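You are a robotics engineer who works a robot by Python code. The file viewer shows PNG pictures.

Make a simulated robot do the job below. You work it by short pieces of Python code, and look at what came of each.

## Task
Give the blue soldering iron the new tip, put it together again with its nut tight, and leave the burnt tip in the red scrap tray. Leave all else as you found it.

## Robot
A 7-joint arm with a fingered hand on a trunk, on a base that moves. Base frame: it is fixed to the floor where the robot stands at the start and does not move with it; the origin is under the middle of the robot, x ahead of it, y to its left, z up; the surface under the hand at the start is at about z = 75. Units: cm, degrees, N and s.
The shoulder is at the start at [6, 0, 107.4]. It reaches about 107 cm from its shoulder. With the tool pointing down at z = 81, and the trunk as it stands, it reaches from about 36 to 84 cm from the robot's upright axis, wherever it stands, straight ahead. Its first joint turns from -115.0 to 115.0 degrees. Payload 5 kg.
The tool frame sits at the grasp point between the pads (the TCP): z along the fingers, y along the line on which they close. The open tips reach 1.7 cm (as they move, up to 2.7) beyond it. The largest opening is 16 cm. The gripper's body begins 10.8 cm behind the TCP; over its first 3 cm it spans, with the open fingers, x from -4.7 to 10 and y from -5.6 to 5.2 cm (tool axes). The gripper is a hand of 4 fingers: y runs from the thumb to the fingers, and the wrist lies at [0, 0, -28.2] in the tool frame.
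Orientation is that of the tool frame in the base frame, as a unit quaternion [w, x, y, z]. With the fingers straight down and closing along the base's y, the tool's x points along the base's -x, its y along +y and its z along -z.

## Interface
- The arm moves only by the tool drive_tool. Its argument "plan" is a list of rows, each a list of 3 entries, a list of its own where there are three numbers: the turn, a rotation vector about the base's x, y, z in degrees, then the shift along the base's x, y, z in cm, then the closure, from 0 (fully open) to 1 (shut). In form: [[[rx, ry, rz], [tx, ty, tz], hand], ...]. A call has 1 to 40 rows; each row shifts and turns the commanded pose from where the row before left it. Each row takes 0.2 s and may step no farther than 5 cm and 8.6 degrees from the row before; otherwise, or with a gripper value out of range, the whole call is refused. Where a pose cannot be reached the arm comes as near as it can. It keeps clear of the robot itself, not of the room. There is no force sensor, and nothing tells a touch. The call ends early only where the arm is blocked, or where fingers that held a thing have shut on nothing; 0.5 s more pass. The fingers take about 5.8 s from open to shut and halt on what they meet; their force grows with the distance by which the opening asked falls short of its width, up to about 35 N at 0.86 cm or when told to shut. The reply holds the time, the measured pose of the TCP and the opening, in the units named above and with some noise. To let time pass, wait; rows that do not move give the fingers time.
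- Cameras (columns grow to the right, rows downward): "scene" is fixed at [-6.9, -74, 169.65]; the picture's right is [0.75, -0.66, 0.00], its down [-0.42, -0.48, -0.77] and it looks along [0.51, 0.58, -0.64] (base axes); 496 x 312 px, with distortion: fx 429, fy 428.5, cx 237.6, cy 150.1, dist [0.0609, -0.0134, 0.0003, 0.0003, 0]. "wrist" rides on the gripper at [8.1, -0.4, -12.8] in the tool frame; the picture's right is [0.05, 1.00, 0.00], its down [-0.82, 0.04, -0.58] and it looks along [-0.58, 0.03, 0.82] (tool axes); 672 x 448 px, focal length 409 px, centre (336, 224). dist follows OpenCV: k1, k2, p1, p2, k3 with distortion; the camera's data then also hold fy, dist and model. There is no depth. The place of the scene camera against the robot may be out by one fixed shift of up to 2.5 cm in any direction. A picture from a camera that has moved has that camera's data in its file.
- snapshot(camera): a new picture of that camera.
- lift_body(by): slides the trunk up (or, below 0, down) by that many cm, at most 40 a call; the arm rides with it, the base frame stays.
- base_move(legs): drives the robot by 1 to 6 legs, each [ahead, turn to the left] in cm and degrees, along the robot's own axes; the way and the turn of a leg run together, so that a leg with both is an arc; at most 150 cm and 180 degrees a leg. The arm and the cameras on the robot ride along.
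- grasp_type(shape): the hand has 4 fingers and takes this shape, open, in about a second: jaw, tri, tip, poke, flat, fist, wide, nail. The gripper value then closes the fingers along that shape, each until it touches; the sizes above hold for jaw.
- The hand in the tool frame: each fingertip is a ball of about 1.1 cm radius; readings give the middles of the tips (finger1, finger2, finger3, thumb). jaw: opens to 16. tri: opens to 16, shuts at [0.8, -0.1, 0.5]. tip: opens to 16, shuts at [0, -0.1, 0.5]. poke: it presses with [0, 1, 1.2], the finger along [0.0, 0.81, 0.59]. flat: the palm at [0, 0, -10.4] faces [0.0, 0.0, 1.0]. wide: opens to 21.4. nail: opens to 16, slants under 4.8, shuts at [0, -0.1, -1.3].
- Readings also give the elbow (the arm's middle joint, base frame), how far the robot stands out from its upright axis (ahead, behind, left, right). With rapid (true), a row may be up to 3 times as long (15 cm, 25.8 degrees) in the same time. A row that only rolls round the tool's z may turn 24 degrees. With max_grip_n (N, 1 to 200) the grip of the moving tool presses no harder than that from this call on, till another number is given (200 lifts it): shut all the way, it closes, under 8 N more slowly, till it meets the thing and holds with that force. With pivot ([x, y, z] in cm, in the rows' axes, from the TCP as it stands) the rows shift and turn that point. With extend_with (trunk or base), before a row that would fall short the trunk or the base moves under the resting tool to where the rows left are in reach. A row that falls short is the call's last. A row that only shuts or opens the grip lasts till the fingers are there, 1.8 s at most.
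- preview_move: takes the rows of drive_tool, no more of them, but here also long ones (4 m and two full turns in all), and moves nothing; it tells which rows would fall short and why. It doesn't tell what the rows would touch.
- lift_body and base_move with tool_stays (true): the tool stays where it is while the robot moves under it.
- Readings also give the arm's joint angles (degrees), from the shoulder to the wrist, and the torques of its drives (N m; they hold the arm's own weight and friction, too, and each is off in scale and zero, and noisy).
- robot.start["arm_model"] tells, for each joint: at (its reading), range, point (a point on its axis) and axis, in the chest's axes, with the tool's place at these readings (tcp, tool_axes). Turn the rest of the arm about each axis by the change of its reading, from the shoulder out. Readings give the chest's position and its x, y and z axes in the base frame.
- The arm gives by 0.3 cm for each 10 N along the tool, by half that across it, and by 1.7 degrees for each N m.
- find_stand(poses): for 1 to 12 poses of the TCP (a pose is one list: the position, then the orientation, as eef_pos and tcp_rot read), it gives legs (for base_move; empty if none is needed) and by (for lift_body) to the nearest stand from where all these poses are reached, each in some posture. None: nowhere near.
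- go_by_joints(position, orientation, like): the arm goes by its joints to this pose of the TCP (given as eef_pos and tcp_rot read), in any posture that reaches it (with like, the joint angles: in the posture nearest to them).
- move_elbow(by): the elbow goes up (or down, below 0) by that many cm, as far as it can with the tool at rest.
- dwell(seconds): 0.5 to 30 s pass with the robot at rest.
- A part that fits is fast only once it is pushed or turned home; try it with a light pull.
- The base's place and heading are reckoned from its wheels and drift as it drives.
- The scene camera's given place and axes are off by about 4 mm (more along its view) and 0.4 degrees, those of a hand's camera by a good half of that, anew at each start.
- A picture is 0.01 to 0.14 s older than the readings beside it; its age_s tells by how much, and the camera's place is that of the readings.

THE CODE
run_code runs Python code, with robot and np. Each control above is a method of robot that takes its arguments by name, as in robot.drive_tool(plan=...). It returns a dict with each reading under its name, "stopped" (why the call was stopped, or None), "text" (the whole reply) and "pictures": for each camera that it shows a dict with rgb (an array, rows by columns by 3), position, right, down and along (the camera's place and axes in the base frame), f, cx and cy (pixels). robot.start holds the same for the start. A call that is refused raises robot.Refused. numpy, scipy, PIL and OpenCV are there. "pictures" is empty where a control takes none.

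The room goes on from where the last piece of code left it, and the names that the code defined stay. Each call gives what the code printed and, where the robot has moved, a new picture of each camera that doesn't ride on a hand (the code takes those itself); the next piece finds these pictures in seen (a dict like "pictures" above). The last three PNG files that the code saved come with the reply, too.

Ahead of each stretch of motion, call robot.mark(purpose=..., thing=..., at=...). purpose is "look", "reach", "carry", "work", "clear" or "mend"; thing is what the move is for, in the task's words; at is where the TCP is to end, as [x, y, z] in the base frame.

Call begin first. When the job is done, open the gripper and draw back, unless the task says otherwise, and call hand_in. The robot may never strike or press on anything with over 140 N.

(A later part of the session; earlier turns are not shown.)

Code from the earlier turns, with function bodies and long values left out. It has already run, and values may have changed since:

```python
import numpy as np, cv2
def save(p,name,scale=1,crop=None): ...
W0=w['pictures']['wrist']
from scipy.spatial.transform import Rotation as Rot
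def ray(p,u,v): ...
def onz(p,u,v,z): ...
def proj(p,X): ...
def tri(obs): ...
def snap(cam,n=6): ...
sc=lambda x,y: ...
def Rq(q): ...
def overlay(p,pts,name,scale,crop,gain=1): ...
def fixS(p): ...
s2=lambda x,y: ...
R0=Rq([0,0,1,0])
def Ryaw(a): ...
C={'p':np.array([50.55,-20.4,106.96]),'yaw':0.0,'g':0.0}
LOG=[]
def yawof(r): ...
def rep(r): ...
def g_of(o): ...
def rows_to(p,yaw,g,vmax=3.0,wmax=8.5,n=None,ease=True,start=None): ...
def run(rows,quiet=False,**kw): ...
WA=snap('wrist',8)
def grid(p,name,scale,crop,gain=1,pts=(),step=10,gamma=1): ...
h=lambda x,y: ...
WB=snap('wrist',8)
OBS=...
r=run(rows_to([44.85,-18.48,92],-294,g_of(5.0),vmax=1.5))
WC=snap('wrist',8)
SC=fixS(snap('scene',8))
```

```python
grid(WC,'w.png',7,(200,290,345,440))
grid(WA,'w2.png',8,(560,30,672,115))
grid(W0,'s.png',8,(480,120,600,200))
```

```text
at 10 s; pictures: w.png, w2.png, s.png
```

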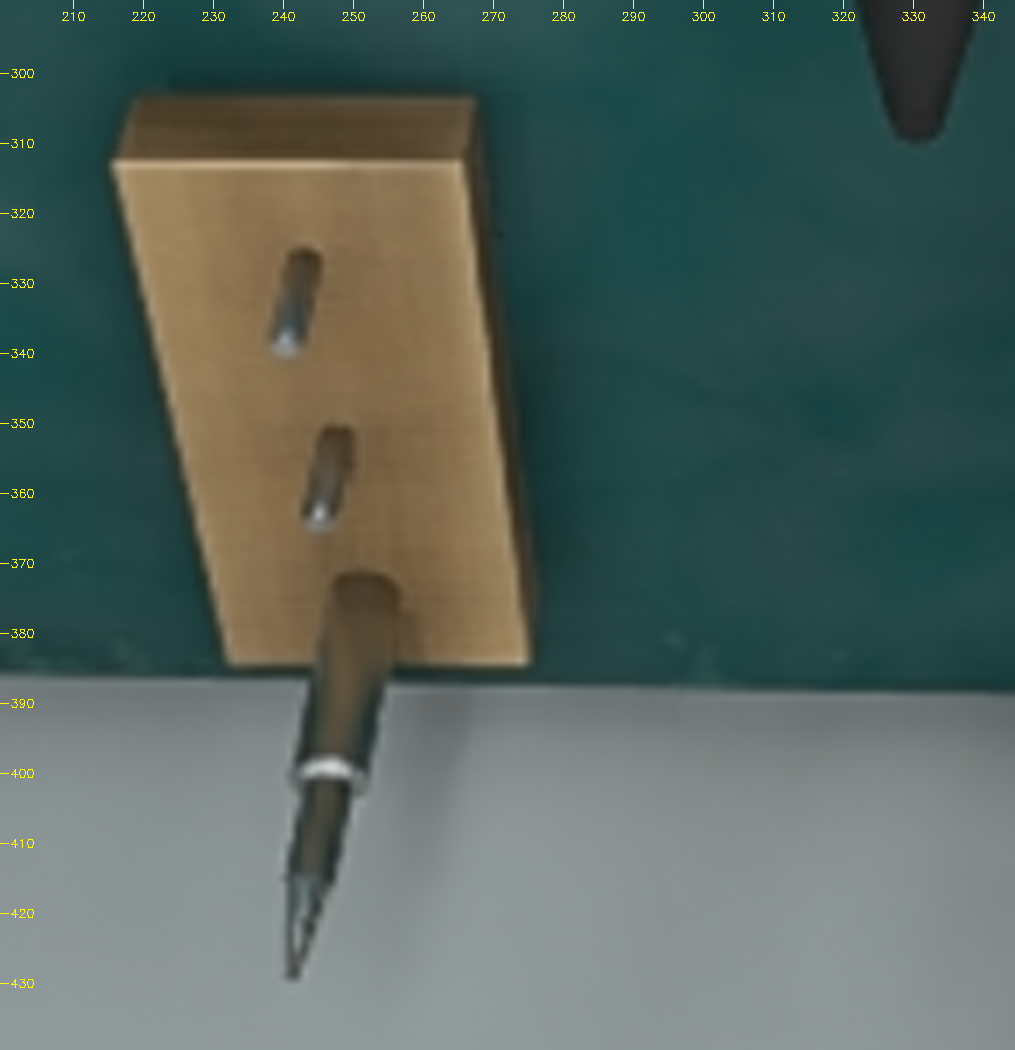

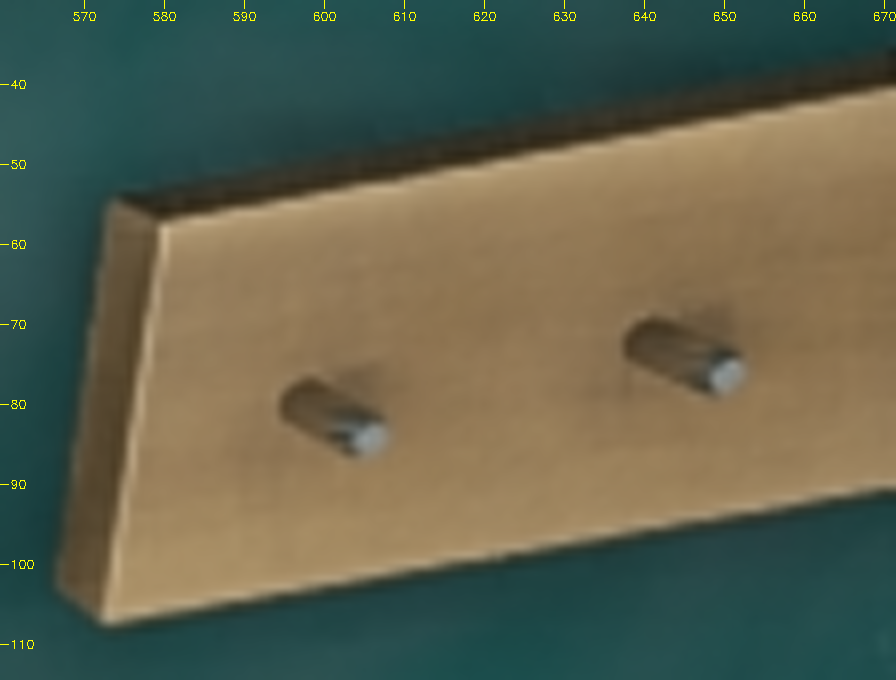

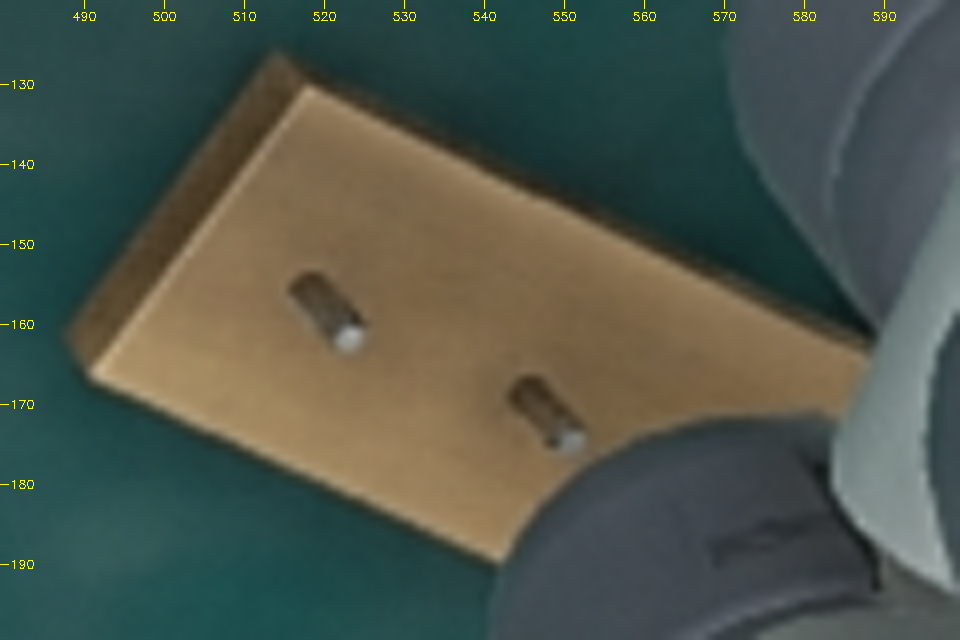

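```python
from scipy.optimize import least_squares
V={'0':W0,'A':WA,'B':WB,'C':WC}
OB={'tip':[('A',325.7,110.5),('B',337.2,177.5),('C',330.5,307.6)],
'sl':[('A',326.7,93.5),('B',337.3,148.5),('C',331.4,241.5)],
'nut':[('A',327.8,71.5),('B',336.8,112.6),('C',332.2,172.5)],
'scrA':[('A',276.2,39.8),('B',386.3,88.5)],'scrB':[('A',385.3,20.5),('B',283.5,9.2)],
'peg1':[('0',523.1,161.6),('A',605.6,84.2),('C',240.3,339.3)],
'peg2':[('0',550.7,174.3),('A',650.4,76.3),('C',245.1,364.3)],
'peg1b':[('0',518.0,155.6),('A',597.2,79.6),('C',243.2,326.6)],
'peg2b':[('0',545.5,168.6),('A',640.5,72.0),('C',247.8,351.8)],
'bd1':[('0',517.6,130.1),('A',579.6,57.2),('C',265.8,312.7)],
'bd2':[('0',490.6,166.6),('A',572.4,107.5),('C',215.3,312.7)],
'bx1':[('0',382,30),('A',379.3,72),('C',278,150)],
'bx2':[('A',293.5,86.2),('B',407,58.5),('C',272.3,17.5)],
'bx3':[('B',267.7,70),('C',384.5,153.3)],
'bx4':[('A',276.2,3.8),('C',398.8,22)],
}
def camR(p): return np.stack([p['right'],p['down'],p['along']],1)
def corr(p,he,pv=None):
    Rm=Rot.from_matrix(camR(p)).as_matrix(); pos=np.array(p['position'])+Rm@he[:3]
    Rm=Rm@Rot.from_rotvec(he[3:6],degrees=True).as_matrix()
    if pv is not None:
        pos=pos+pv[:3]; Rm=Rot.from_rotvec(pv[3:],degrees=True).as_matrix()@Rm
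    q=dict(p); q.update(position=pos,right=Rm[:,0],down=Rm[:,1],along=Rm[:,2],cx=335.5,cy=223.5,f=p['f']*(1+he[6]/100)); return q
def bundle(V,OB,vert=(),sp=0.03,sr=0.05,verbose=True):
    ks=list(OB); vs=list(V)
    X0=np.array([tri([(V[v],a,b) for v,a,b in OB[k]])[0] for k in ks])
    def res(x):
        he=x[:7]; pv=x[7:7+6*len(vs)].reshape(-1,6); X=x[7+6*len(vs):].reshape(-1,3)
        cams={v:corr(V[v],he,pv[i]) for i,v in enumerate(vs)}
        out=[]
        for i,k in enumerate(ks):
            s=1.5 if k.startswith('bx') or k.startswith('scr') else 0.5
            for v,a,b in OB[k]: out+=list((proj(cams[v],X[i])-[a,b])/s)
        for a,b in vert: out+=list((X[ks.index(a),:2]-X[ks.index(b),:2])/0.02)
        out+=list(he[:3]/0.15)+list(he[3:6]/0.2)+[he[6]/0.3]+list((pv[:,:3]/sp).ravel())+list((pv[:,3:]/sr).ravel())
        return np.array(out)
    s=least_squares(res,np.r_[np.zeros(7+6*len(vs)),X0.ravel()])
    x=s.x; sd=np.sqrt(np.diag(np.linalg.inv(s.jac.T@s.jac)))
    X=dict(zip(ks,x[7+6*len(vs):].reshape(-1,3))); pv=dict(zip(vs,x[7:7+6*len(vs)].reshape(-1,6)))
    if verbose:
        print('cost',s.cost,'he',x[:7],sd[:7]); print(pv)
        for k in ks: print(k,X[k],[ (v,proj(corr(V[v],x[:7],pv[v]),X[k])-[a,b]) for v,a,b in OB[k]])
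    return x[:7],pv,X
VERT=[('tip','sl'),('sl','nut'),('peg1','peg1b'),('peg2','peg2b')]
HE,PV,X=bundle(V,OB,VERT)
```

```text
cost 4.896450457239772 he [-0.    0.15  0.11 -0.2   0.05 -0.01  0.24] [0.04 0.11 0.13 0.14 0.12 0.16 0.26]
{'0': array([-0.  , -0.01, -0.  , -0.01,  0.  , -0.  ]), 'A': array([ 0.01, -0.01,  0.01, -0.01, -0.03, -0.02]), 'B': array([ 0.01,  0.01, -0.  ,  0.01, -0.  , -0.  ]), 'C': array([-0.01,  0.01, -0.  ,  0.  ,  0.02,  0.02])}
tip [ 44.95 -18.48  97.33] [('A', array([-0.03, -0.09])), ('B', array([ 0.12, -0.01])), ('C', array([0.01, 0.02]))]
sl [ 44.95 -18.48  94.61] [('A', array([-0.13, -0.04])), ('B', array([-0.14, -0.21])), ('C', array([-0.02,  0.11]))]
nut [ 44.95 -18.48  90.13] [('A', array([0.1 , 0.13])), ('B', array([0.03, 0.15])), ('C', array([ 0.06, -0.13]))]
scrA [ 42.93 -23.34  75.96] [('A', array([-0.52,  0.29])), ('B', array([-0.51, -0.2 ]))]
scrB [ 47.01 -13.73  75.79] [('A', array([-0.1 ,  0.03])), ('B', array([-0.08, -0.03]))]
peg1 [62.68  1.47 78.13] [('0', array([-0.09,  0.02])), ('A', array([0.16, 0.13])), ('C', array([ 0.03, -0.13]))]
peg2 [64.15  5.2  78.12] [('0', array([0.2 , 0.35])), ('A', array([-0.09,  0.12])), ('C', array([ 0.19, -0.21]))]
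peg1b [62.68  1.47 76.56] [('0', array([-0.06, -0.18])), ('A', array([-0.  , -0.03])), ('C', array([0.02, 0.14]))]
peg2b [64.15  5.2  76.6 ] [('0', array([-0.14, -0.19])), ('A', array([ 0.03, -0.02])), ('C', array([0.02, 0.15]))]
bd1 [59.67  0.55 76.44] [('0', array([ 0.17, -0.16])), ('A', array([0.02, 0.15])), ('C', array([-0.07, -0.07]))]
bd2 [64.33 -1.26 76.44] [('0', array([-0.2 ,  0.06])), ('A', array([0.07, 0.  ])), ('C', array([0.14, 0.04]))]
bx1 [ 49.7  -16.19  79.85] [('0', array([-0.58,  0.31])), ('A', array([0.4 , 0.28])), ('C', array([ 0.67, -0.03]))]
bx2 [ 46.53 -23.43  80.16] [('A', array([-0.27,  0.2 ])), ('B', array([-0.07, -0.17])), ('C', array([0.15, 0.04]))]
bx3 [ 43.32 -13.5   79.94] [('B', array([-0.43,  0.34])), ('C', array([-0.44, -0.21]))]
bx4 [ 40.28 -20.74  80.16] [('A', array([-0.81, -0.59])), ('C', array([-0.58,  0.35]))]
at 10 s; pictures: none, as the robot has not moved
```

```python
cW=lambda p: corr(p,HE)
AX=X['nut'][:2].copy()
def circ(c,z,r,n=60): 
    t=np.linspace(0,2*np.pi,n,endpoint=False); return [np.array([c[0]+r*np.cos(a),c[1]+r*np.sin(a),z]) for a in t]
pc=corr(WC,HE,PV['C'])
def width(p,u1,u2,v,z): return np.linalg.norm(onz(p,u1,v,z)-onz(p,u2,v,z))
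def zat(p,u,v,c,r=0):
    o,d=ray(p,u,v); e=np.array(c[:2])-o[:2]; L=np.linalg.norm(e); t=(L-r)/(d[:2]@e/L); return o+d*t
print('nut d',width(pc,296,368.5,172.5,90.13),'hole',width(pc,310.5,353.7,172.5,90.13),'sleeve',width(pc,305,357.8,241.5,94.61),'sl hole',width(pc,316.7,346,241.5,94.61),'tip',width(pc,317.7,345,243,94.61))
print('nut bottom',zat(pc,332.5,122.5,AX,1.46),'nut top',zat(pc,332.5,138.7,AX,1.46))
P3=2*X['peg2'][:2]-X['peg1'][:2]; print(P3)
for n,u,v in [('base',251.8,374.5),('shoulder',246.5,400.7),('cone',243.9,416.5),('top',241.3,429)]: print(n,zat(pc,u,v,P3))
print('new tip d',width(pc,241.2,252,400.7,79.9),width(pc,240.3,247.3,416,81.6))
grid(pc,'w.png',5,(260,70,420,320),1.5,pts=circ(AX,90.13,1.46)+circ(AX,88.3,1.46)+circ(AX,88.2,1.8)+circ(AX,94.61,.83))
```

```text
nut d 2.8785967703025848 hole 1.7152464441112139 sleeve 1.6241365803516916 sl hole 0.9012727253781192 tip 0.8420083550796079
nut bottom [ 44.41 -19.83  88.59] nut top [ 44.4  -19.83  90.2 ]
[65.62  8.92]
base [65.63  8.91 76.62]
shoulder [65.66  8.89 79.81]
cone [65.63  8.91 81.56]
top [65.65  8.9  82.87]
new tip d 1.1498076548674336 0.7214325412280206
at 10 s; pictures: w.png
```

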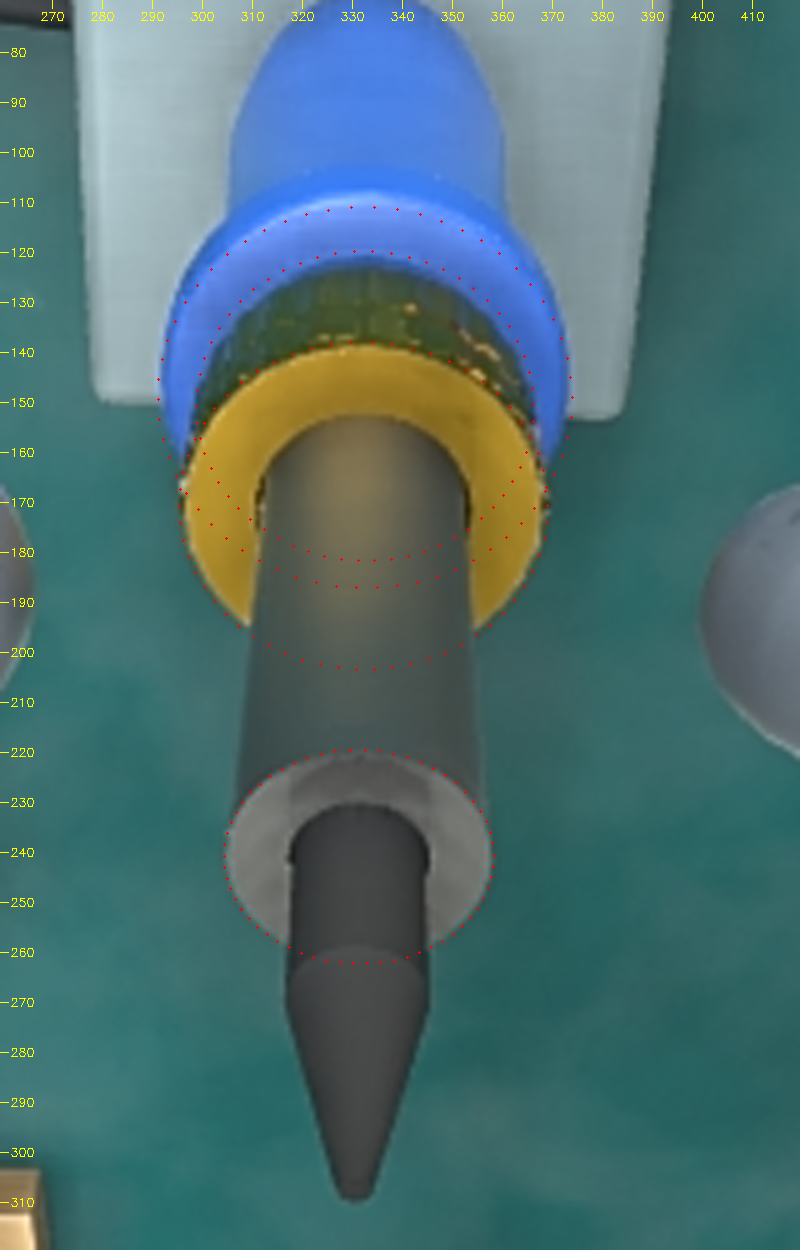

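```python
Rct=R0.inv().as_matrix()@Rot.from_matrix(camR(W0)).as_matrix()
pct=R0.inv().apply(W0['position']-np.array([50.57,-20.42,106.96])); print(pct)
def tcp_of(p):
    Rt=Rot.from_matrix(camR(p)@Rct.T); return p['position']-Rt.apply(pct),Rt
def pose(n=4):
    p=snap('wrist',n); P,Rt=tcp_of(p)
    print('tcp',P,'cmd',C['p'],'err',P-C['p'],'rot',(Rt*Ryaw(C['yaw']).inv()).as_rotvec(degrees=True)); return p
for q in (WA,WB,WC): print(tcp_of(q)[0])
for i in range(4): _=pose(1)
print(robot.snapshot(camera='wrist').keys())
```

```text
[  8.02  -0.21 -12.68]
[ 45.44 -18.42 105.05]
[ 45.05 -18.19  99.05]
[ 45.05 -18.46  91.87]
tcp [ 45.05 -18.46  91.87] cmd [ 44.85 -18.48  92.  ] err [ 0.2   0.02 -0.13] rot [-0.15  0.06 -0.25]
tcp [ 45.05 -18.46  91.87] cmd [ 44.85 -18.48  92.  ] err [ 0.2   0.02 -0.13] rot [-0.15  0.06 -0.25]
tcp [ 45.05 -18.46  91.87] cmd [ 44.85 -18.48  92.  ] err [ 0.2   0.02 -0.13] rot [-0.15  0.06 -0.25]
tcp [ 45.05 -18.46  91.87] cmd [ 44.85 -18.48  92.  ] err [ 0.2   0.02 -0.13] rot [-0.15  0.06 -0.25]
dict_keys(['stopped', 'text', 'taken', 'pictures'])
at 10 s; pictures: none, as the robot has not moved
```

```python
r=robot.dwell(seconds=0.5); rep(r); p=pose(1)
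for nm,rr,pp in [('0',robot.start,W0),('A',LOG[1],WA),('B',LOG[2],WB),('C',LOG[3],WC),('now',r,p)]:
    Rt=Rq(rr['tcp_rot']); print(nm,Rt.inv().apply(pp['position']-rr['eef_pos']), pp['position']-(rr['eef_pos']+Rt.apply([8.1,-0.4,-12.8])), np.round(Rt.inv().apply(pp['along'])*100,2),rr['chest position'],rr['robot x, y, heading'])
```

```text
t 10.8 stop None pos [44.87, -18.31, 91.91] cmd [ 44.85 -18.48  92.  ] yaw -294.0 roterr [-0.1  -0.06  0.01] open 4.92
  tips [[2.93, 12.52, -1.52], [0.01, 3.49, 0.57], [-2.99, 12.42, -1.46], [-0.09, -3.81, 0.4]] 
  q [-1.1, 13.4, -28.9, 122.0, -5.8, 54.3, 156.6] tau [1.31, -14.58, -1.75, -10.2, -0.14, -0.18, 0.16]
tcp [ 45.03 -18.47  91.89] cmd [ 44.85 -18.48  92.  ] err [ 0.18  0.01 -0.11] rot [-0.17  0.02 -0.04]
0 [  8.02  -0.21 -12.68] [ 0.08  0.19 -0.12] [-57.72   2.89  81.62] [0.01, 0.05, 107.33] [0.07, -0.4, 0.1]
A [  8.    -0.28 -12.7 ] [ 0.15  0.04 -0.1 ] [-57.57   2.96  81.72] [0.0, 0.06, 107.33] [0.07, -0.4, 0.1]
B [  8.13  -0.44 -12.92] [0.02 0.05 0.12] [-57.6    2.98  81.69] [0.01, 0.05, 107.33] [0.07, -0.4, 0.1]
C [  8.14  -0.43 -12.63] [ 0.02 -0.05 -0.17] [-57.93   2.97  81.46] [0.03, 0.05, 107.33] [0.07, -0.4, 0.1]
now [  8.08  -0.42 -12.67] [ 0.03  0.01 -0.13] [-57.56   2.91  81.71] [0.01, 0.05, 107.33] [0.07, -0.4, 0.1]
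at 11 s; pictures: scene
```

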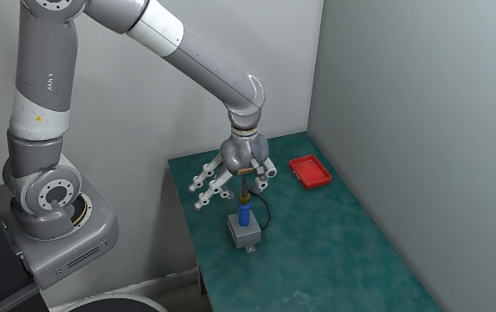

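```python
pct=np.array([8.1,-0.4,-12.8])
Ms=[Rq(rr['tcp_rot']).inv()*Rot.from_matrix(camR(pp)) for rr,pp in [(robot.start,W0),(LOG[1],WA),(LOG[2],WB),(LOG[3],WC),(r,p)]]
Rct=Rot.concatenate(Ms).mean().as_matrix()
P,_=tcp_of(p); print(P)
d=np.array([AX[0],AX[1],89.8])-P; print(d)
robot.mark(purpose='reach',thing='nut of the blue soldering iron',at=[44.95,-18.48,89.8])
r=run(rows_to(C['p']+d,-300,g_of(3.9),vmax=1.0,n=3))
WD=pose(6)
def tips_world(p,r):
    P,Rt=tcp_of(p); return [P+Rt.apply(t) for t in r['fingertips']]
def ball(p,c,rad,n=40):
    d=c-p['position']; d/=np.linalg.norm(d); a=np.cross(d,[0,0,1]); a/=np.linalg.norm(a); b=np.cross(d,a)
    return [c+rad*(np.cos(t)*a+np.sin(t)*b) for t in np.linspace(0,2*np.pi,n)]+[c]
tw=tips_world(WD,r)
grid(cW(WD),'w.png',4,(200,110,470,400),1.4,pts=circ(AX,90.13,1.44)+circ(AX,88.55,1.44)+circ(AX,94.61,.81)+ball(cW(WD),tw[1],1.1)+ball(cW(WD),tw[3],1.3))
```

```text
[ 44.9  -18.32  91.77]
[ 0.05 -0.16 -1.97]
t 11.8 stop None pos [45.0, -18.56, 89.89] cmd [ 44.9  -18.64  90.03] yaw -300.0 roterr [-0.02  0.26 -0.25] open 3.96
  tips [[2.95, 12.35, -1.39], [0.0, 3.24, 0.74], [-3.07, 12.32, -1.4], [-0.02, -3.2, 0.47]] 
  q [-1.1, 16.1, -29.4, 122.3, -2.6, 51.6, 161.4] tau [1.51, -15.78, -2.15, -9.59, -0.14, -0.26, 0.14]
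tcp [ 45.13 -18.47  89.83] cmd [ 44.9  -18.64  90.03] err [ 0.23  0.17 -0.2 ] rot [-0.13  0.21 -0.13]
at 12 s; pictures: scene, w.png
```

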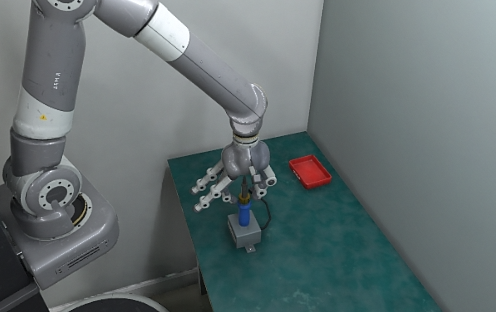

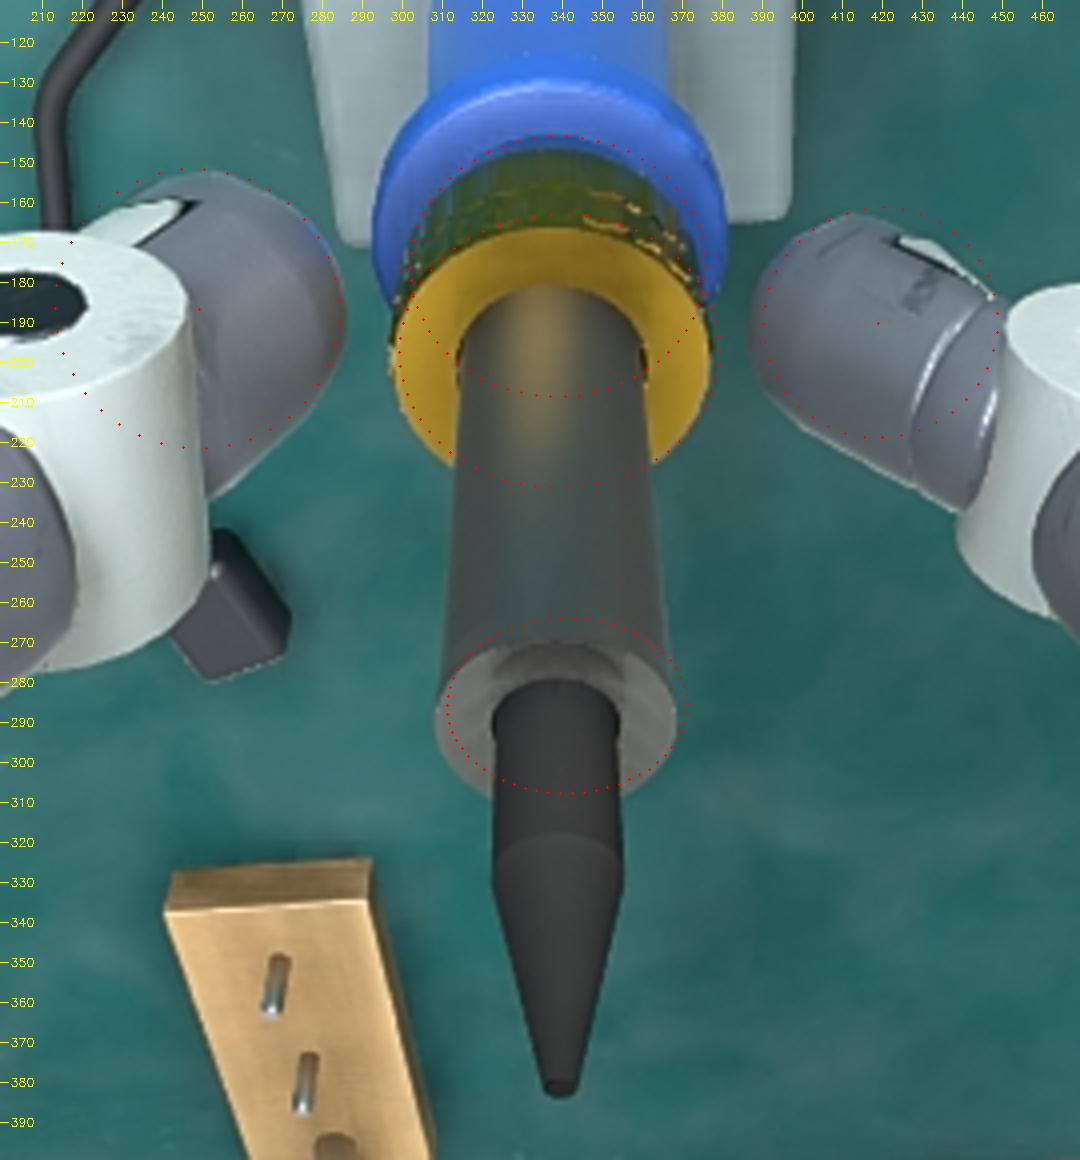

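```python
SD=fixS(snap('scene',8)); grid(SD,'s.png',12,(210,160,285,235),1.5)
V['D']=WD
for k,u,v in [('tip',339.6,381.3),('sl',338.3,290.5),('nut',337.6,200),('peg1',267,363),('peg2',275.2,387),('peg1b',269.4,349.5),('peg2b',277,374),('bd1',291.2,334.3),('bd2',240.3,337.5),('bx1',284,171.5),('bx3',398,164.3)]: OB[k].append(('D',u,v))
HE2,PV2,X2=bundle(V,OB,VERT,sp=0.1,sr=0.12)
pd_=corr(WD,HE2,PV2['D'])
print(tcp_of(WD)[0]+PV2['D'][:3])
```

```text
cost 8.040886648468117 he [ 0.02  0.17  0.12 -0.16  0.   -0.01  0.1 ] [0.06 0.11 0.13 0.15 0.13 0.17 0.27]
{'0': array([ 0.01, -0.02,  0.01, -0.01, -0.  ,  0.01]), 'A': array([ 0.02, -0.03,  0.02, -0.03, -0.05, -0.02]), 'B': array([-0.01, -0.01,  0.01,  0.01,  0.01,  0.  ]), 'C': array([0.03, 0.  , 0.05, 0.01, 0.06, 0.09]), 'D': array([-0.04,  0.06, -0.09, -0.02, -0.03, -0.07])}
tip [ 44.95 -18.49  97.42] [('A', array([-0.04, -0.09])), ('B', array([0.06, 0.07])), ('C', array([-0.03,  0.09])), ('D', array([-0.06, -0.07]))]
sl [ 44.95 -18.5   94.72] [('A', array([-0.09,  0.05])), ('B', array([-0.11, -0.12])), ('C', array([-0.12,  0.25])), ('D', array([ 0.18, -0.16]))]
nut [ 44.95 -18.49  90.21] [('A', array([0.16, 0.03])), ('B', array([0.12, 0.04])), ('C', array([ 0.07, -0.53])), ('D', array([-0.01,  0.4 ]))]
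scrA [ 42.93 -23.35  76.03] [('A', array([-0.36,  0.2 ])), ('B', array([-0.35, -0.14]))]
scrB [ 47.01 -13.75  75.88] [('A', array([ 0.08, -0.02])), ('B', array([0.06, 0.02]))]
peg1 [62.61  1.39 78.28] [('0', array([-0.11,  0.09])), ('A', array([0.13, 0.16])), ('C', array([-0.07, -0.13])), ('D', array([0.3 , 0.01]))]
peg2 [64.07  5.1  78.26] [('0', array([0.2 , 0.32])), ('A', array([-0.12,  0.  ])), ('C', array([ 0.18, -0.29])), ('D', array([-0.08,  0.14]))]
peg1b [62.61  1.39 76.72] [('0', array([-0.07, -0.12])), ('A', array([-0.02, -0.01])), ('C', array([-0.05,  0.14])), ('D', array([ 0.03, -0.04]))]
peg2b [64.07  5.1  76.75] [('0', array([-0.11, -0.2 ])), ('A', array([ 0.03, -0.11])), ('C', array([0.01, 0.11])), ('D', array([-0.16,  0.04]))]
bd1 [59.57  0.44 76.66] [('0', array([ 0.26, -0.19])), ('A', array([-0.03,  0.13])), ('C', array([0.01, 0.2 ])), ('D', array([-0.17, -0.24]))]
bd2 [64.24 -1.33 76.61] [('0', array([-0.14,  0.01])), ('A', array([ 0.05, -0.11])), ('C', array([0.23, 0.04])), ('D', array([-0.25,  0.02]))]
bx1 [ 49.69 -16.23  80.09] [('0', array([-0.67,  0.73])), ('A', array([0.37, 0.8 ])), ('C', array([0.33, 0.38])), ('D', array([ 0.96, -0.54]))]
bx2 [ 46.53 -23.43  80.27] [('A', array([-0.07,  0.23])), ('B', array([ 0.09, -0.14])), ('C', array([0.25, 0.03]))]
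bx3 [ 43.33 -13.51  80.1 ] [('B', array([-0.62,  0.54])), ('C', array([-0.33,  0.42])), ('D', array([-0.37, -0.62]))]
bx4 [ 40.29 -20.76  80.28] [('A', array([-0.72, -0.52])), ('C', array([-0.52,  0.31]))]
[ 45.09 -18.42  89.74]
at 12 s; pictures: s.png
```

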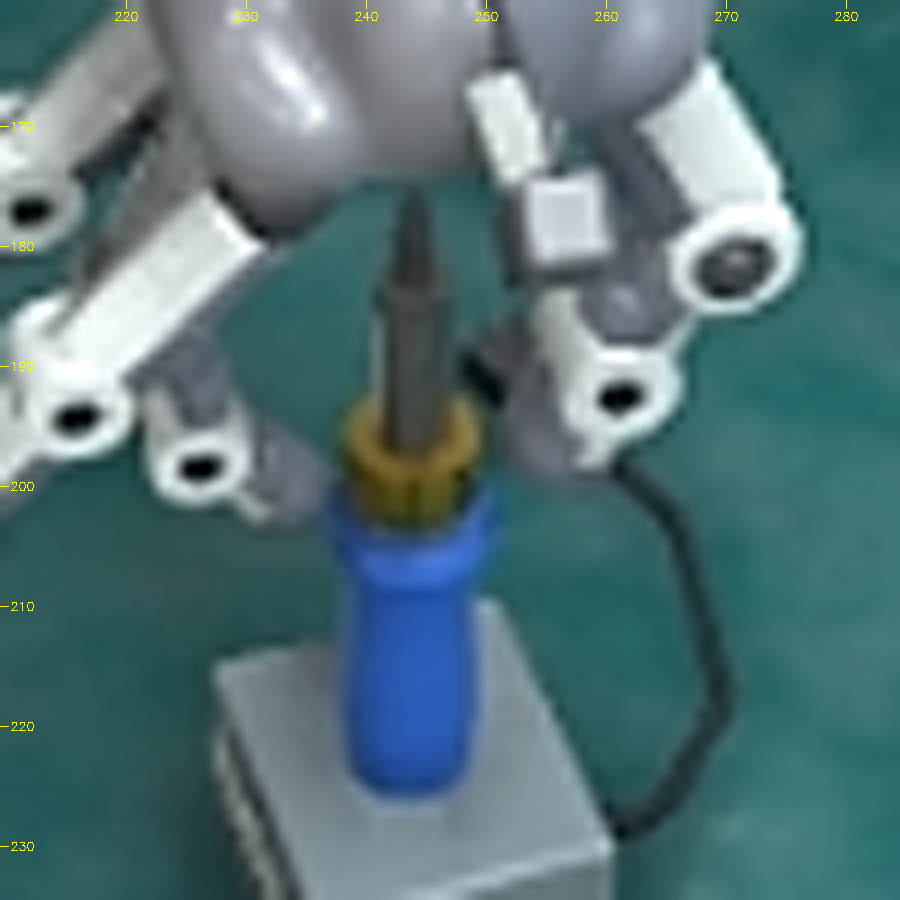

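```python
HE=HE2.copy(); X=X2
robot.mark(purpose='work',thing='nut of the blue soldering iron',at=[44.95,-18.48,89.9])
r=run([[[0,0,0],[-0.1,-0.03,0.05],1.0],[[0,0,0],[0,0,0],1.0]])
WE=pose(4); grid(WE,'w.png',4,(230,110,440,400),1.4)
r=run([[[0,0,a],[0,0,a/360*0.2],1.0] for a in (5,10,15,15,15)])
WF=pose(4); grid(WF,'w2.png',4,(230,110,440,400),1.4)
```

```text
t 12.7 stop None pos [44.79, -18.62, 90.02] cmd [ 44.8  -18.67  90.08] yaw -300.0 roterr [-0.06  0.1  -0.16] open 2.3
  tips [[2.95, 12.35, -1.39], [-0.06, 2.31, 0.69], [-3.07, 12.32, -1.4], [-0.02, -2.51, 0.46]] 
  q [-1.2, 15.7, -29.5, 122.5, -2.8, 51.6, 161.4] tau [1.29, -15.07, -2.33, -9.75, -0.25, -0.04, 0.22]
tcp [ 45.01 -18.53  90.09] cmd [ 44.8  -18.67  90.08] err [0.21 0.14 0.01] rot [-0.13  0.22 -0.02]
t 14.2 stop None pos [44.99, -18.58, 90.04] cmd [ 44.8  -18.67  90.11] yaw -240.0 roterr [ 0.1  -0.06 -0.  ] open 2.35
  tips [[2.95, 10.32, 0.09], [0.01, 2.0, 0.46], [-2.95, 10.24, 0.02], [0.01, -2.32, 0.37]] 
  q [7.9, 14.7, -19.5, 122.5, -6.3, 51.0, 104.6] tau [0.69, -15.15, -1.36, -7.57, -0.17, 0.86, 0.18]
tcp [ 45.08 -18.46  89.93] cmd [ 44.8  -18.67  90.11] err [ 0.28  0.21 -0.18] rot [ 0.05 -0.03 -0.03]
at 14 s; pictures: scene, w.png, w2.png
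```

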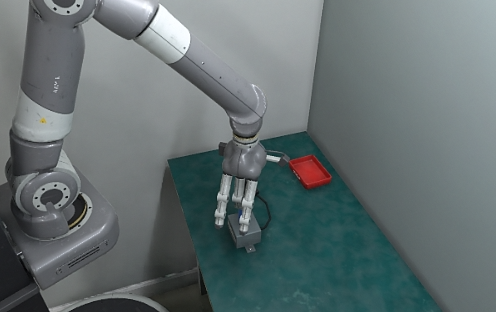

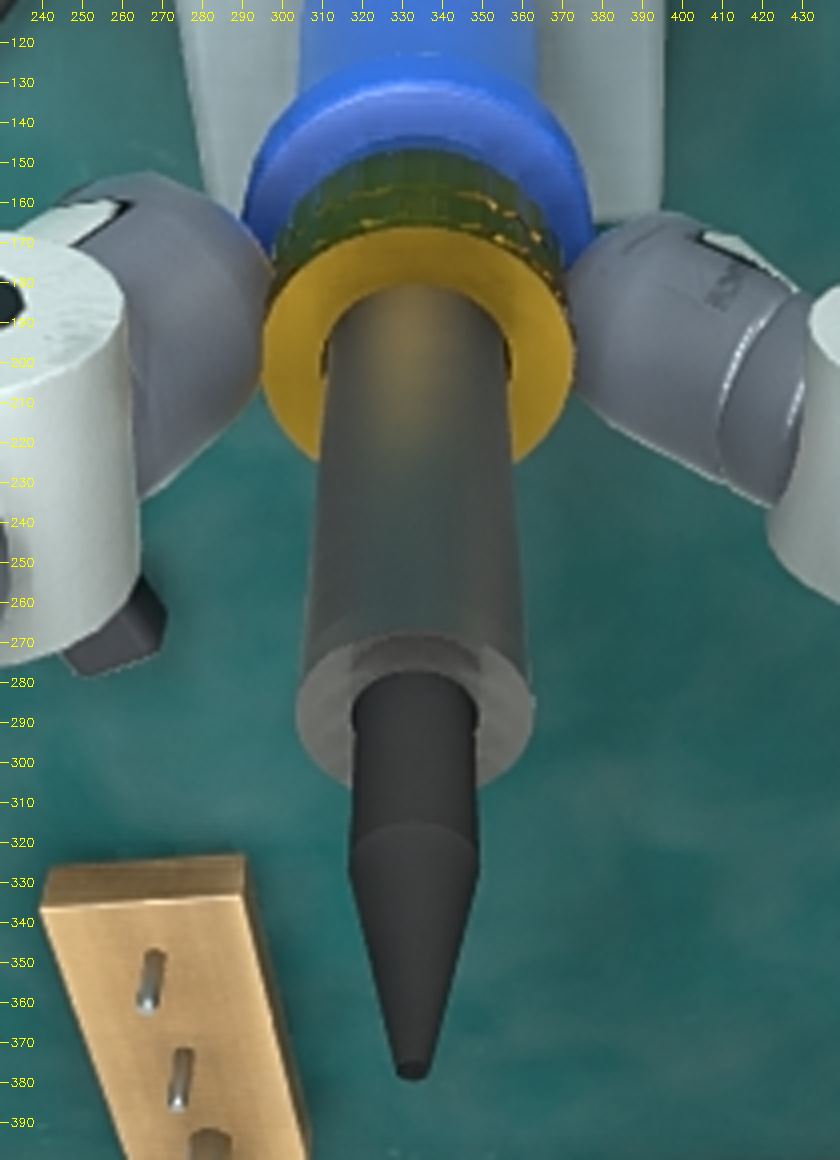

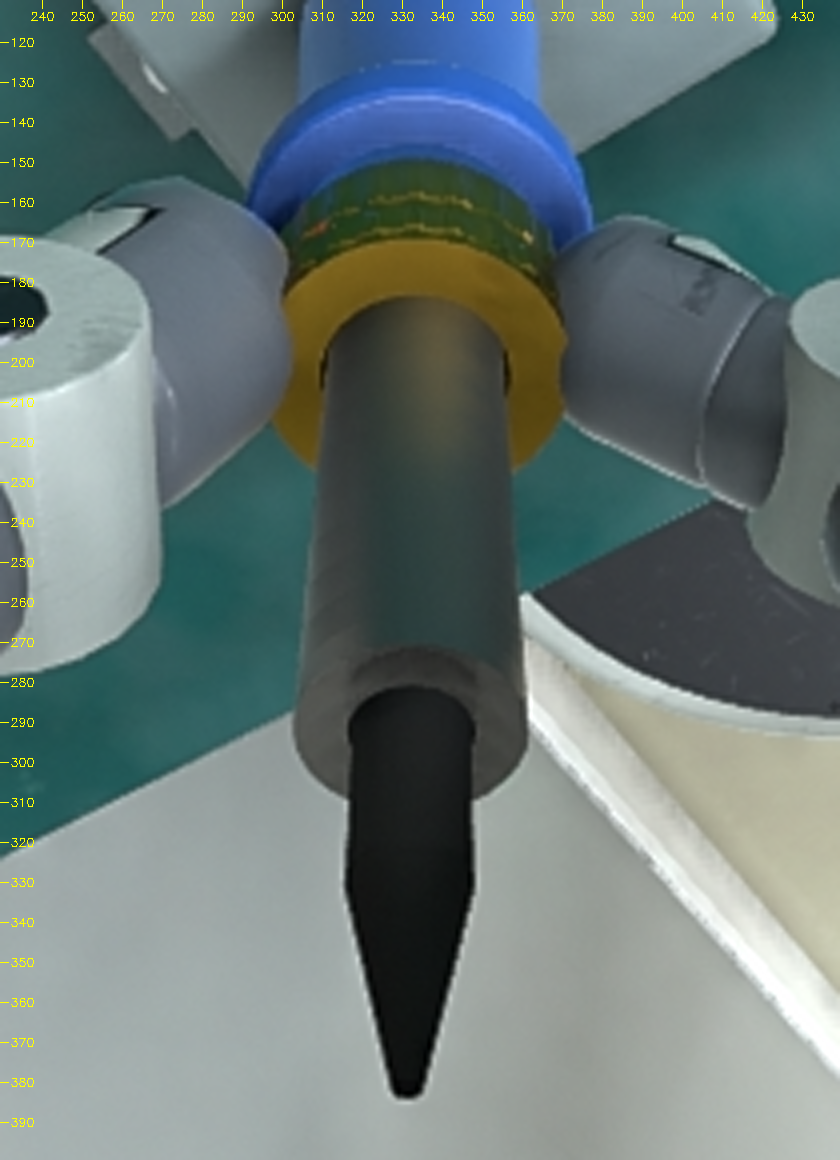

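```python
def turn(total,pitch,g,dxy=(0,0),w=22,dz=0):
    n=int(np.ceil(abs(total)/w))+1; wts=np.ones(n); 
    if n>=3: wts[0]=wts[-1]=.5
    wts/=wts.sum()
    return [[[0,0,float(total*k)],[float(dxy[0]*k),float(dxy[1]*k),float((total/360*pitch+dz)*k)],g] for k in wts]
r=run(turn(265,0.3,1.0),max_grip_n=22)
WG=pose(4); grid(WG,'w2.png',4,(230,110,440,400),1.4)
SG=fixS(snap('scene',8)); grid(SG,'s.png',12,(210,160,285,235),1.5)
```

```text
t 17.6 stop None pos [44.69, -18.62, 90.11] cmd [ 44.8  -18.67  90.33] yaw 25.0 roterr [0.22 0.05 0.07] open 2.29
  tips [[2.98, 9.46, 0.39], [0.02, 2.08, 0.6], [-3.06, 9.3, 0.45], [-0.05, -2.28, 0.4]] 
  q [45.4, 14.8, 21.7, 122.6, -21.1, 51.2, -147.4] tau [1.61, -16.76, 1.13, -12.74, -0.24, -0.98, 0.12]
tcp [ 44.94 -18.57  90.15] cmd [ 44.8  -18.67  90.33] err [ 0.14  0.1  -0.18] rot [0.16 0.05 0.22]
at 18 s; pictures: scene, w2.png, s.png
```

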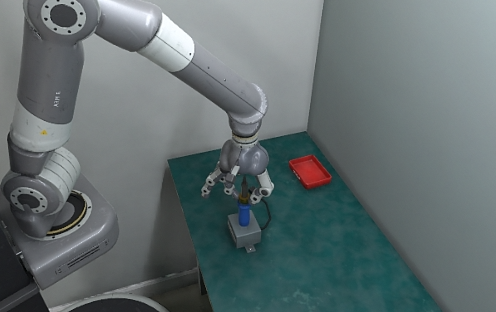

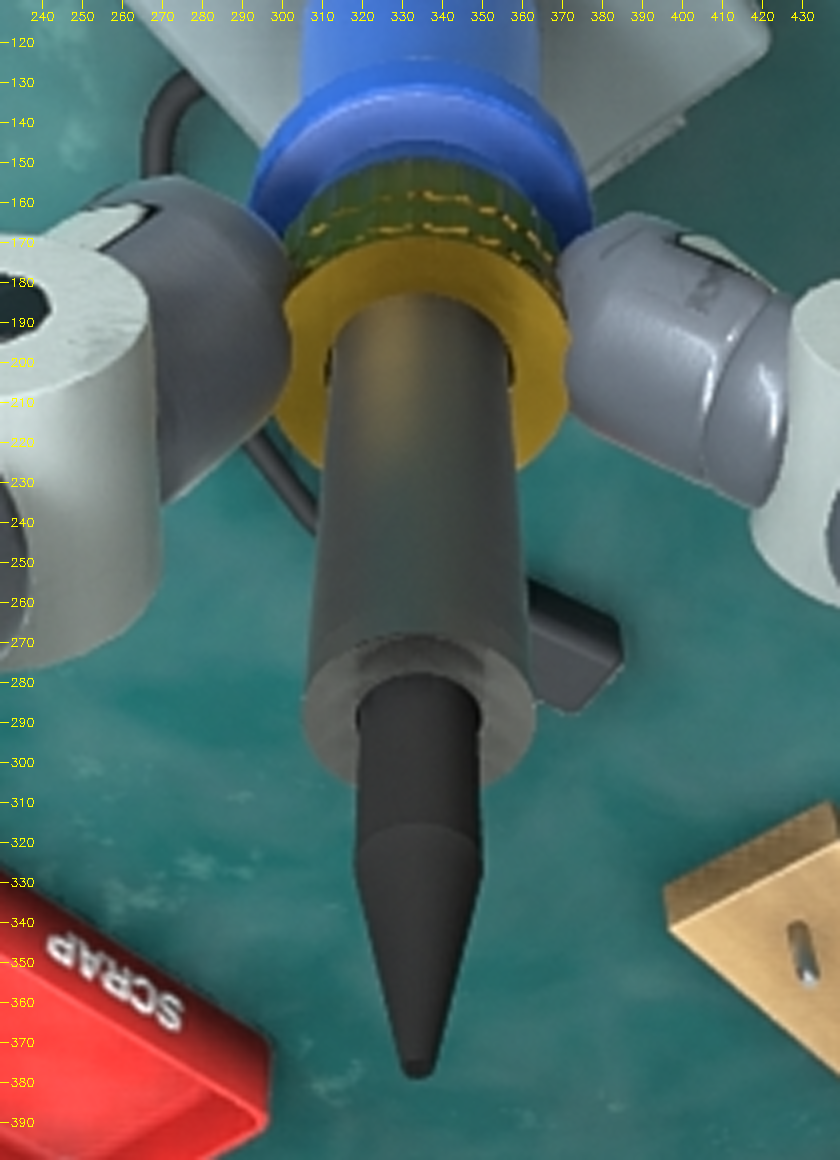

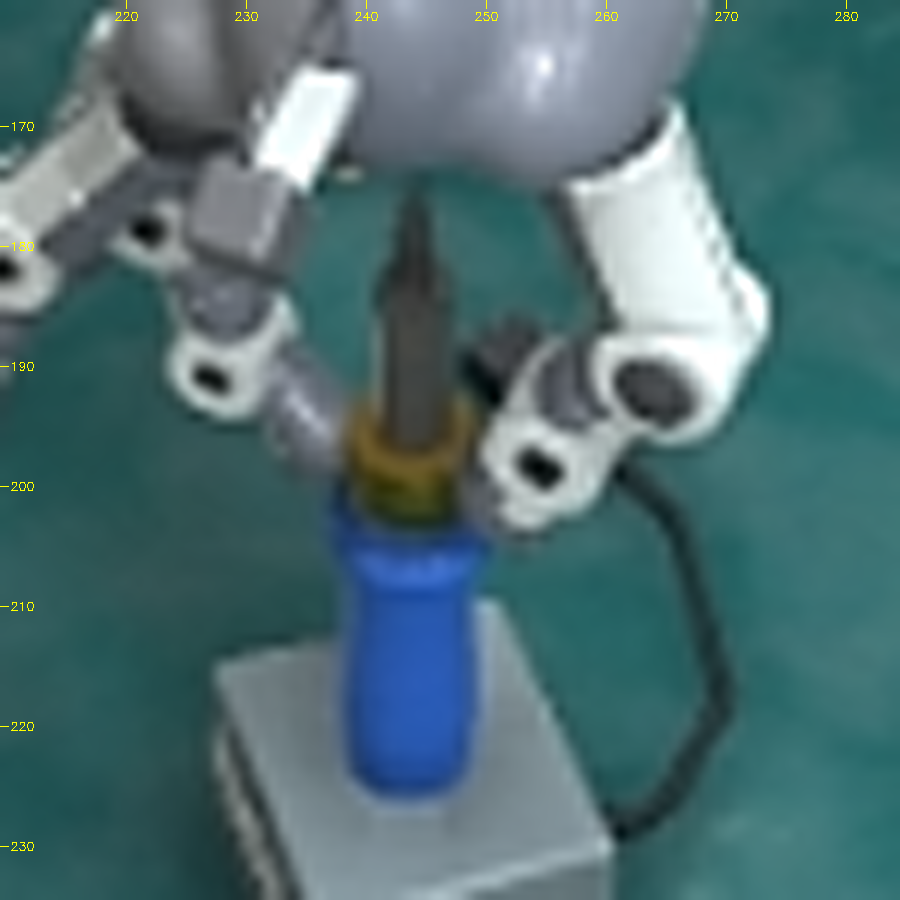

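```python
r=run(turn(20,0.2,1.0,dz=0.3,w=10))
WH=pose(4); grid(WH,'w2.png',4,(230,110,440,400),1.4)
```

```text
t 18.4 stop None pos [44.88, -18.56, 90.24] cmd [ 44.8  -18.67  90.65] yaw 45.0 roterr [ 0.06  0.15 -0.23] open 2.27
  tips [[2.98, 9.46, 0.39], [0.02, 2.08, 0.6], [-3.06, 9.3, 0.45], [-0.05, -2.28, 0.4]] 
  q [48.0, 14.9, 24.7, 122.6, -22.4, 51.5, -166.0] tau [0.26, -19.52, 3.31, -13.0, 0.28, -0.51, 0.22]
tcp [ 44.96 -18.6   90.18] cmd [ 44.8  -18.67  90.65] err [ 0.16  0.07 -0.46] rot [ 0.03  0.11 -0.17]
at 18 s; pictures: scene, w2.png
```

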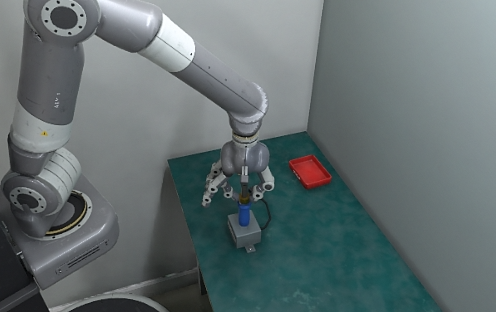

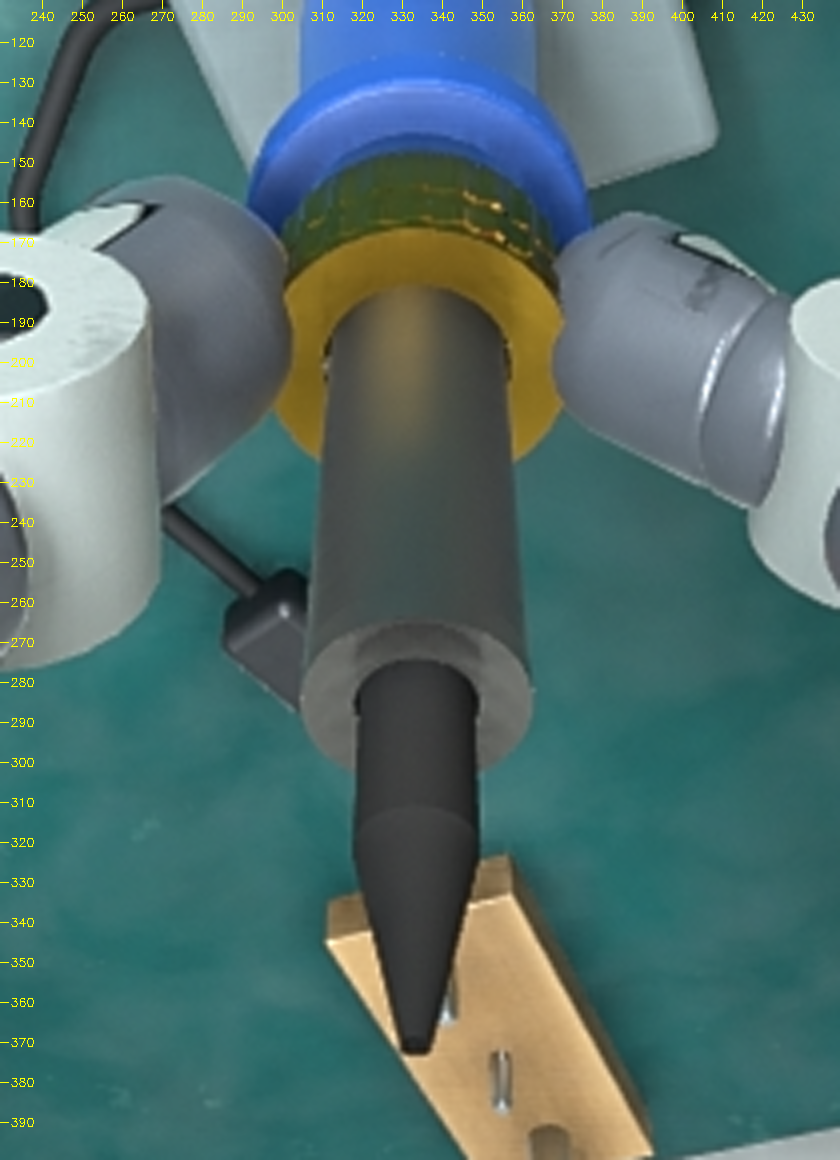

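```python
Z=[0,0,0]
robot.mark(purpose='work',thing='nut of the blue soldering iron',at=[44.95,-18.48,90.2])
r=run([[Z,[0,0,-0.3],g_of(4.0)],[Z,Z,g_of(4.0)],[Z,Z,g_of(4.0)]]+turn(-340,0,g_of(4.0),dz=-0.05,dxy=(0,0.03)))
WI=pose(4); grid(WI,'w2.png',4,(230,110,440,400),1.4)
```

```text
t 22.8 stop None pos [44.93, -18.53, 90.22] cmd [ 44.8  -18.64  90.3 ] yaw -295.0 roterr [-0.18  0.29 -0.42] open 3.96
  tips [[2.97, 12.41, -1.52], [0.01, 3.06, 0.58], [-2.96, 12.43, -1.43], [-0.07, -3.17, 0.38]] 
  q [-0.7, 15.3, -28.9, 122.3, -3.5, 52.3, 157.0] tau [1.22, -14.8, -2.3, -9.63, -0.25, -0.27, 0.17]
tcp [ 45.1  -18.47  90.24] cmd [ 44.8  -18.64  90.3 ] err [ 0.3   0.17 -0.06] rot [-0.01  0.25 -0.48]
at 23 s; pictures: scene, w2.png
```

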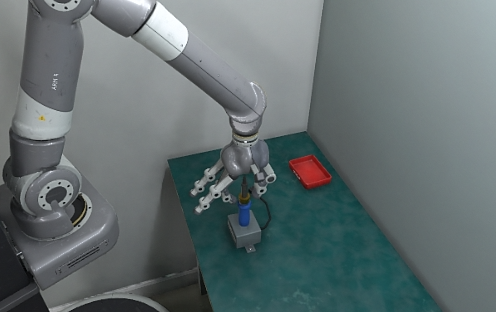

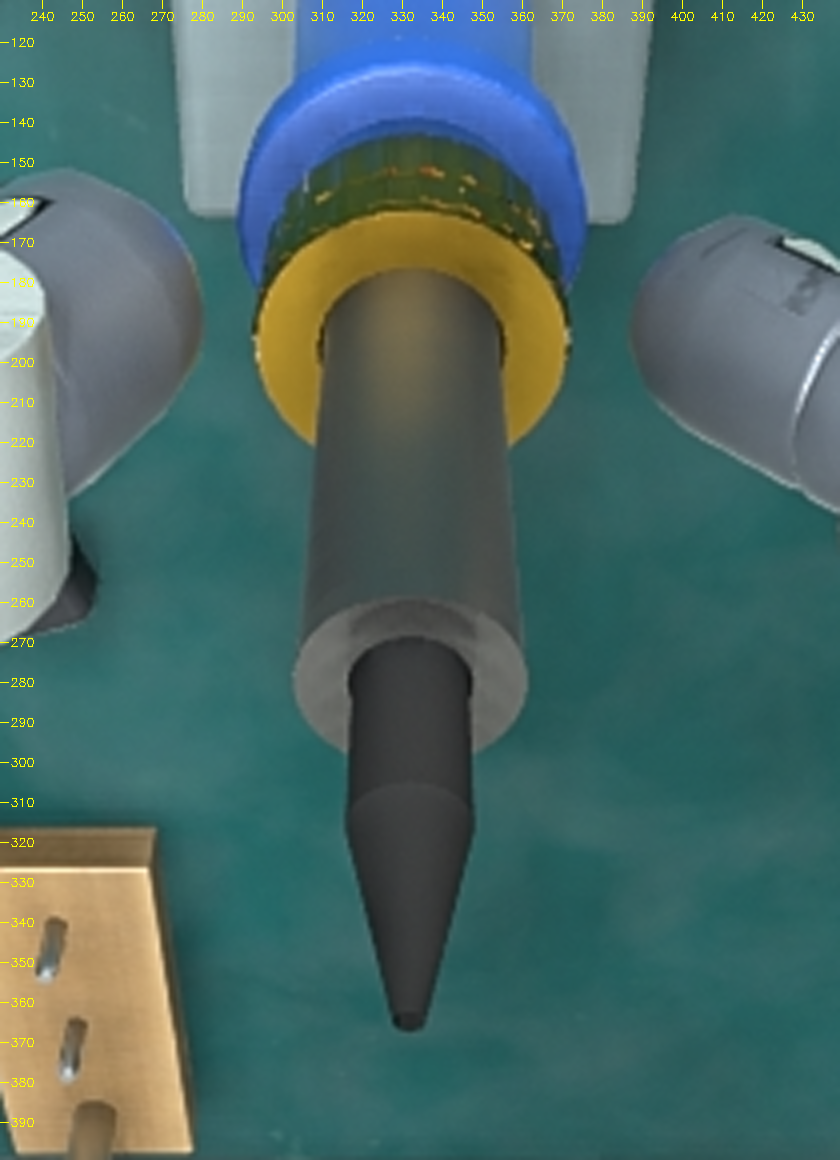

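```python
r=run([[Z,[0,0,-0.15],1.0],[Z,Z,1.0]]+turn(340,0.12,1.0,dz=0.25))
WJ=pose(4); grid(WJ,'w2.png',4,(230,110,440,400),1.4)
```

```text
t 26.9 stop None pos [44.83, -18.42, 90.27] cmd [ 44.8  -18.64  90.51] yaw 45.0 roterr [ 0.26 -0.02  0.18] open 2.36
  tips [[3.04, 9.42, 0.44], [-0.06, 2.11, 0.63], [-3.02, 9.49, 0.43], [-0.01, -2.38, 0.3]] 
  q [48.1, 14.8, 24.8, 122.6, -22.1, 51.7, -166.8] tau [1.05, -18.04, 1.45, -11.5, -0.16, -0.27, 0.23]
tcp [ 44.98 -18.42  90.31] cmd [ 44.8  -18.64  90.51] err [ 0.18  0.22 -0.2 ] rot [0.15 0.04 0.37]
at 27 s; pictures: scene, w2.png
```

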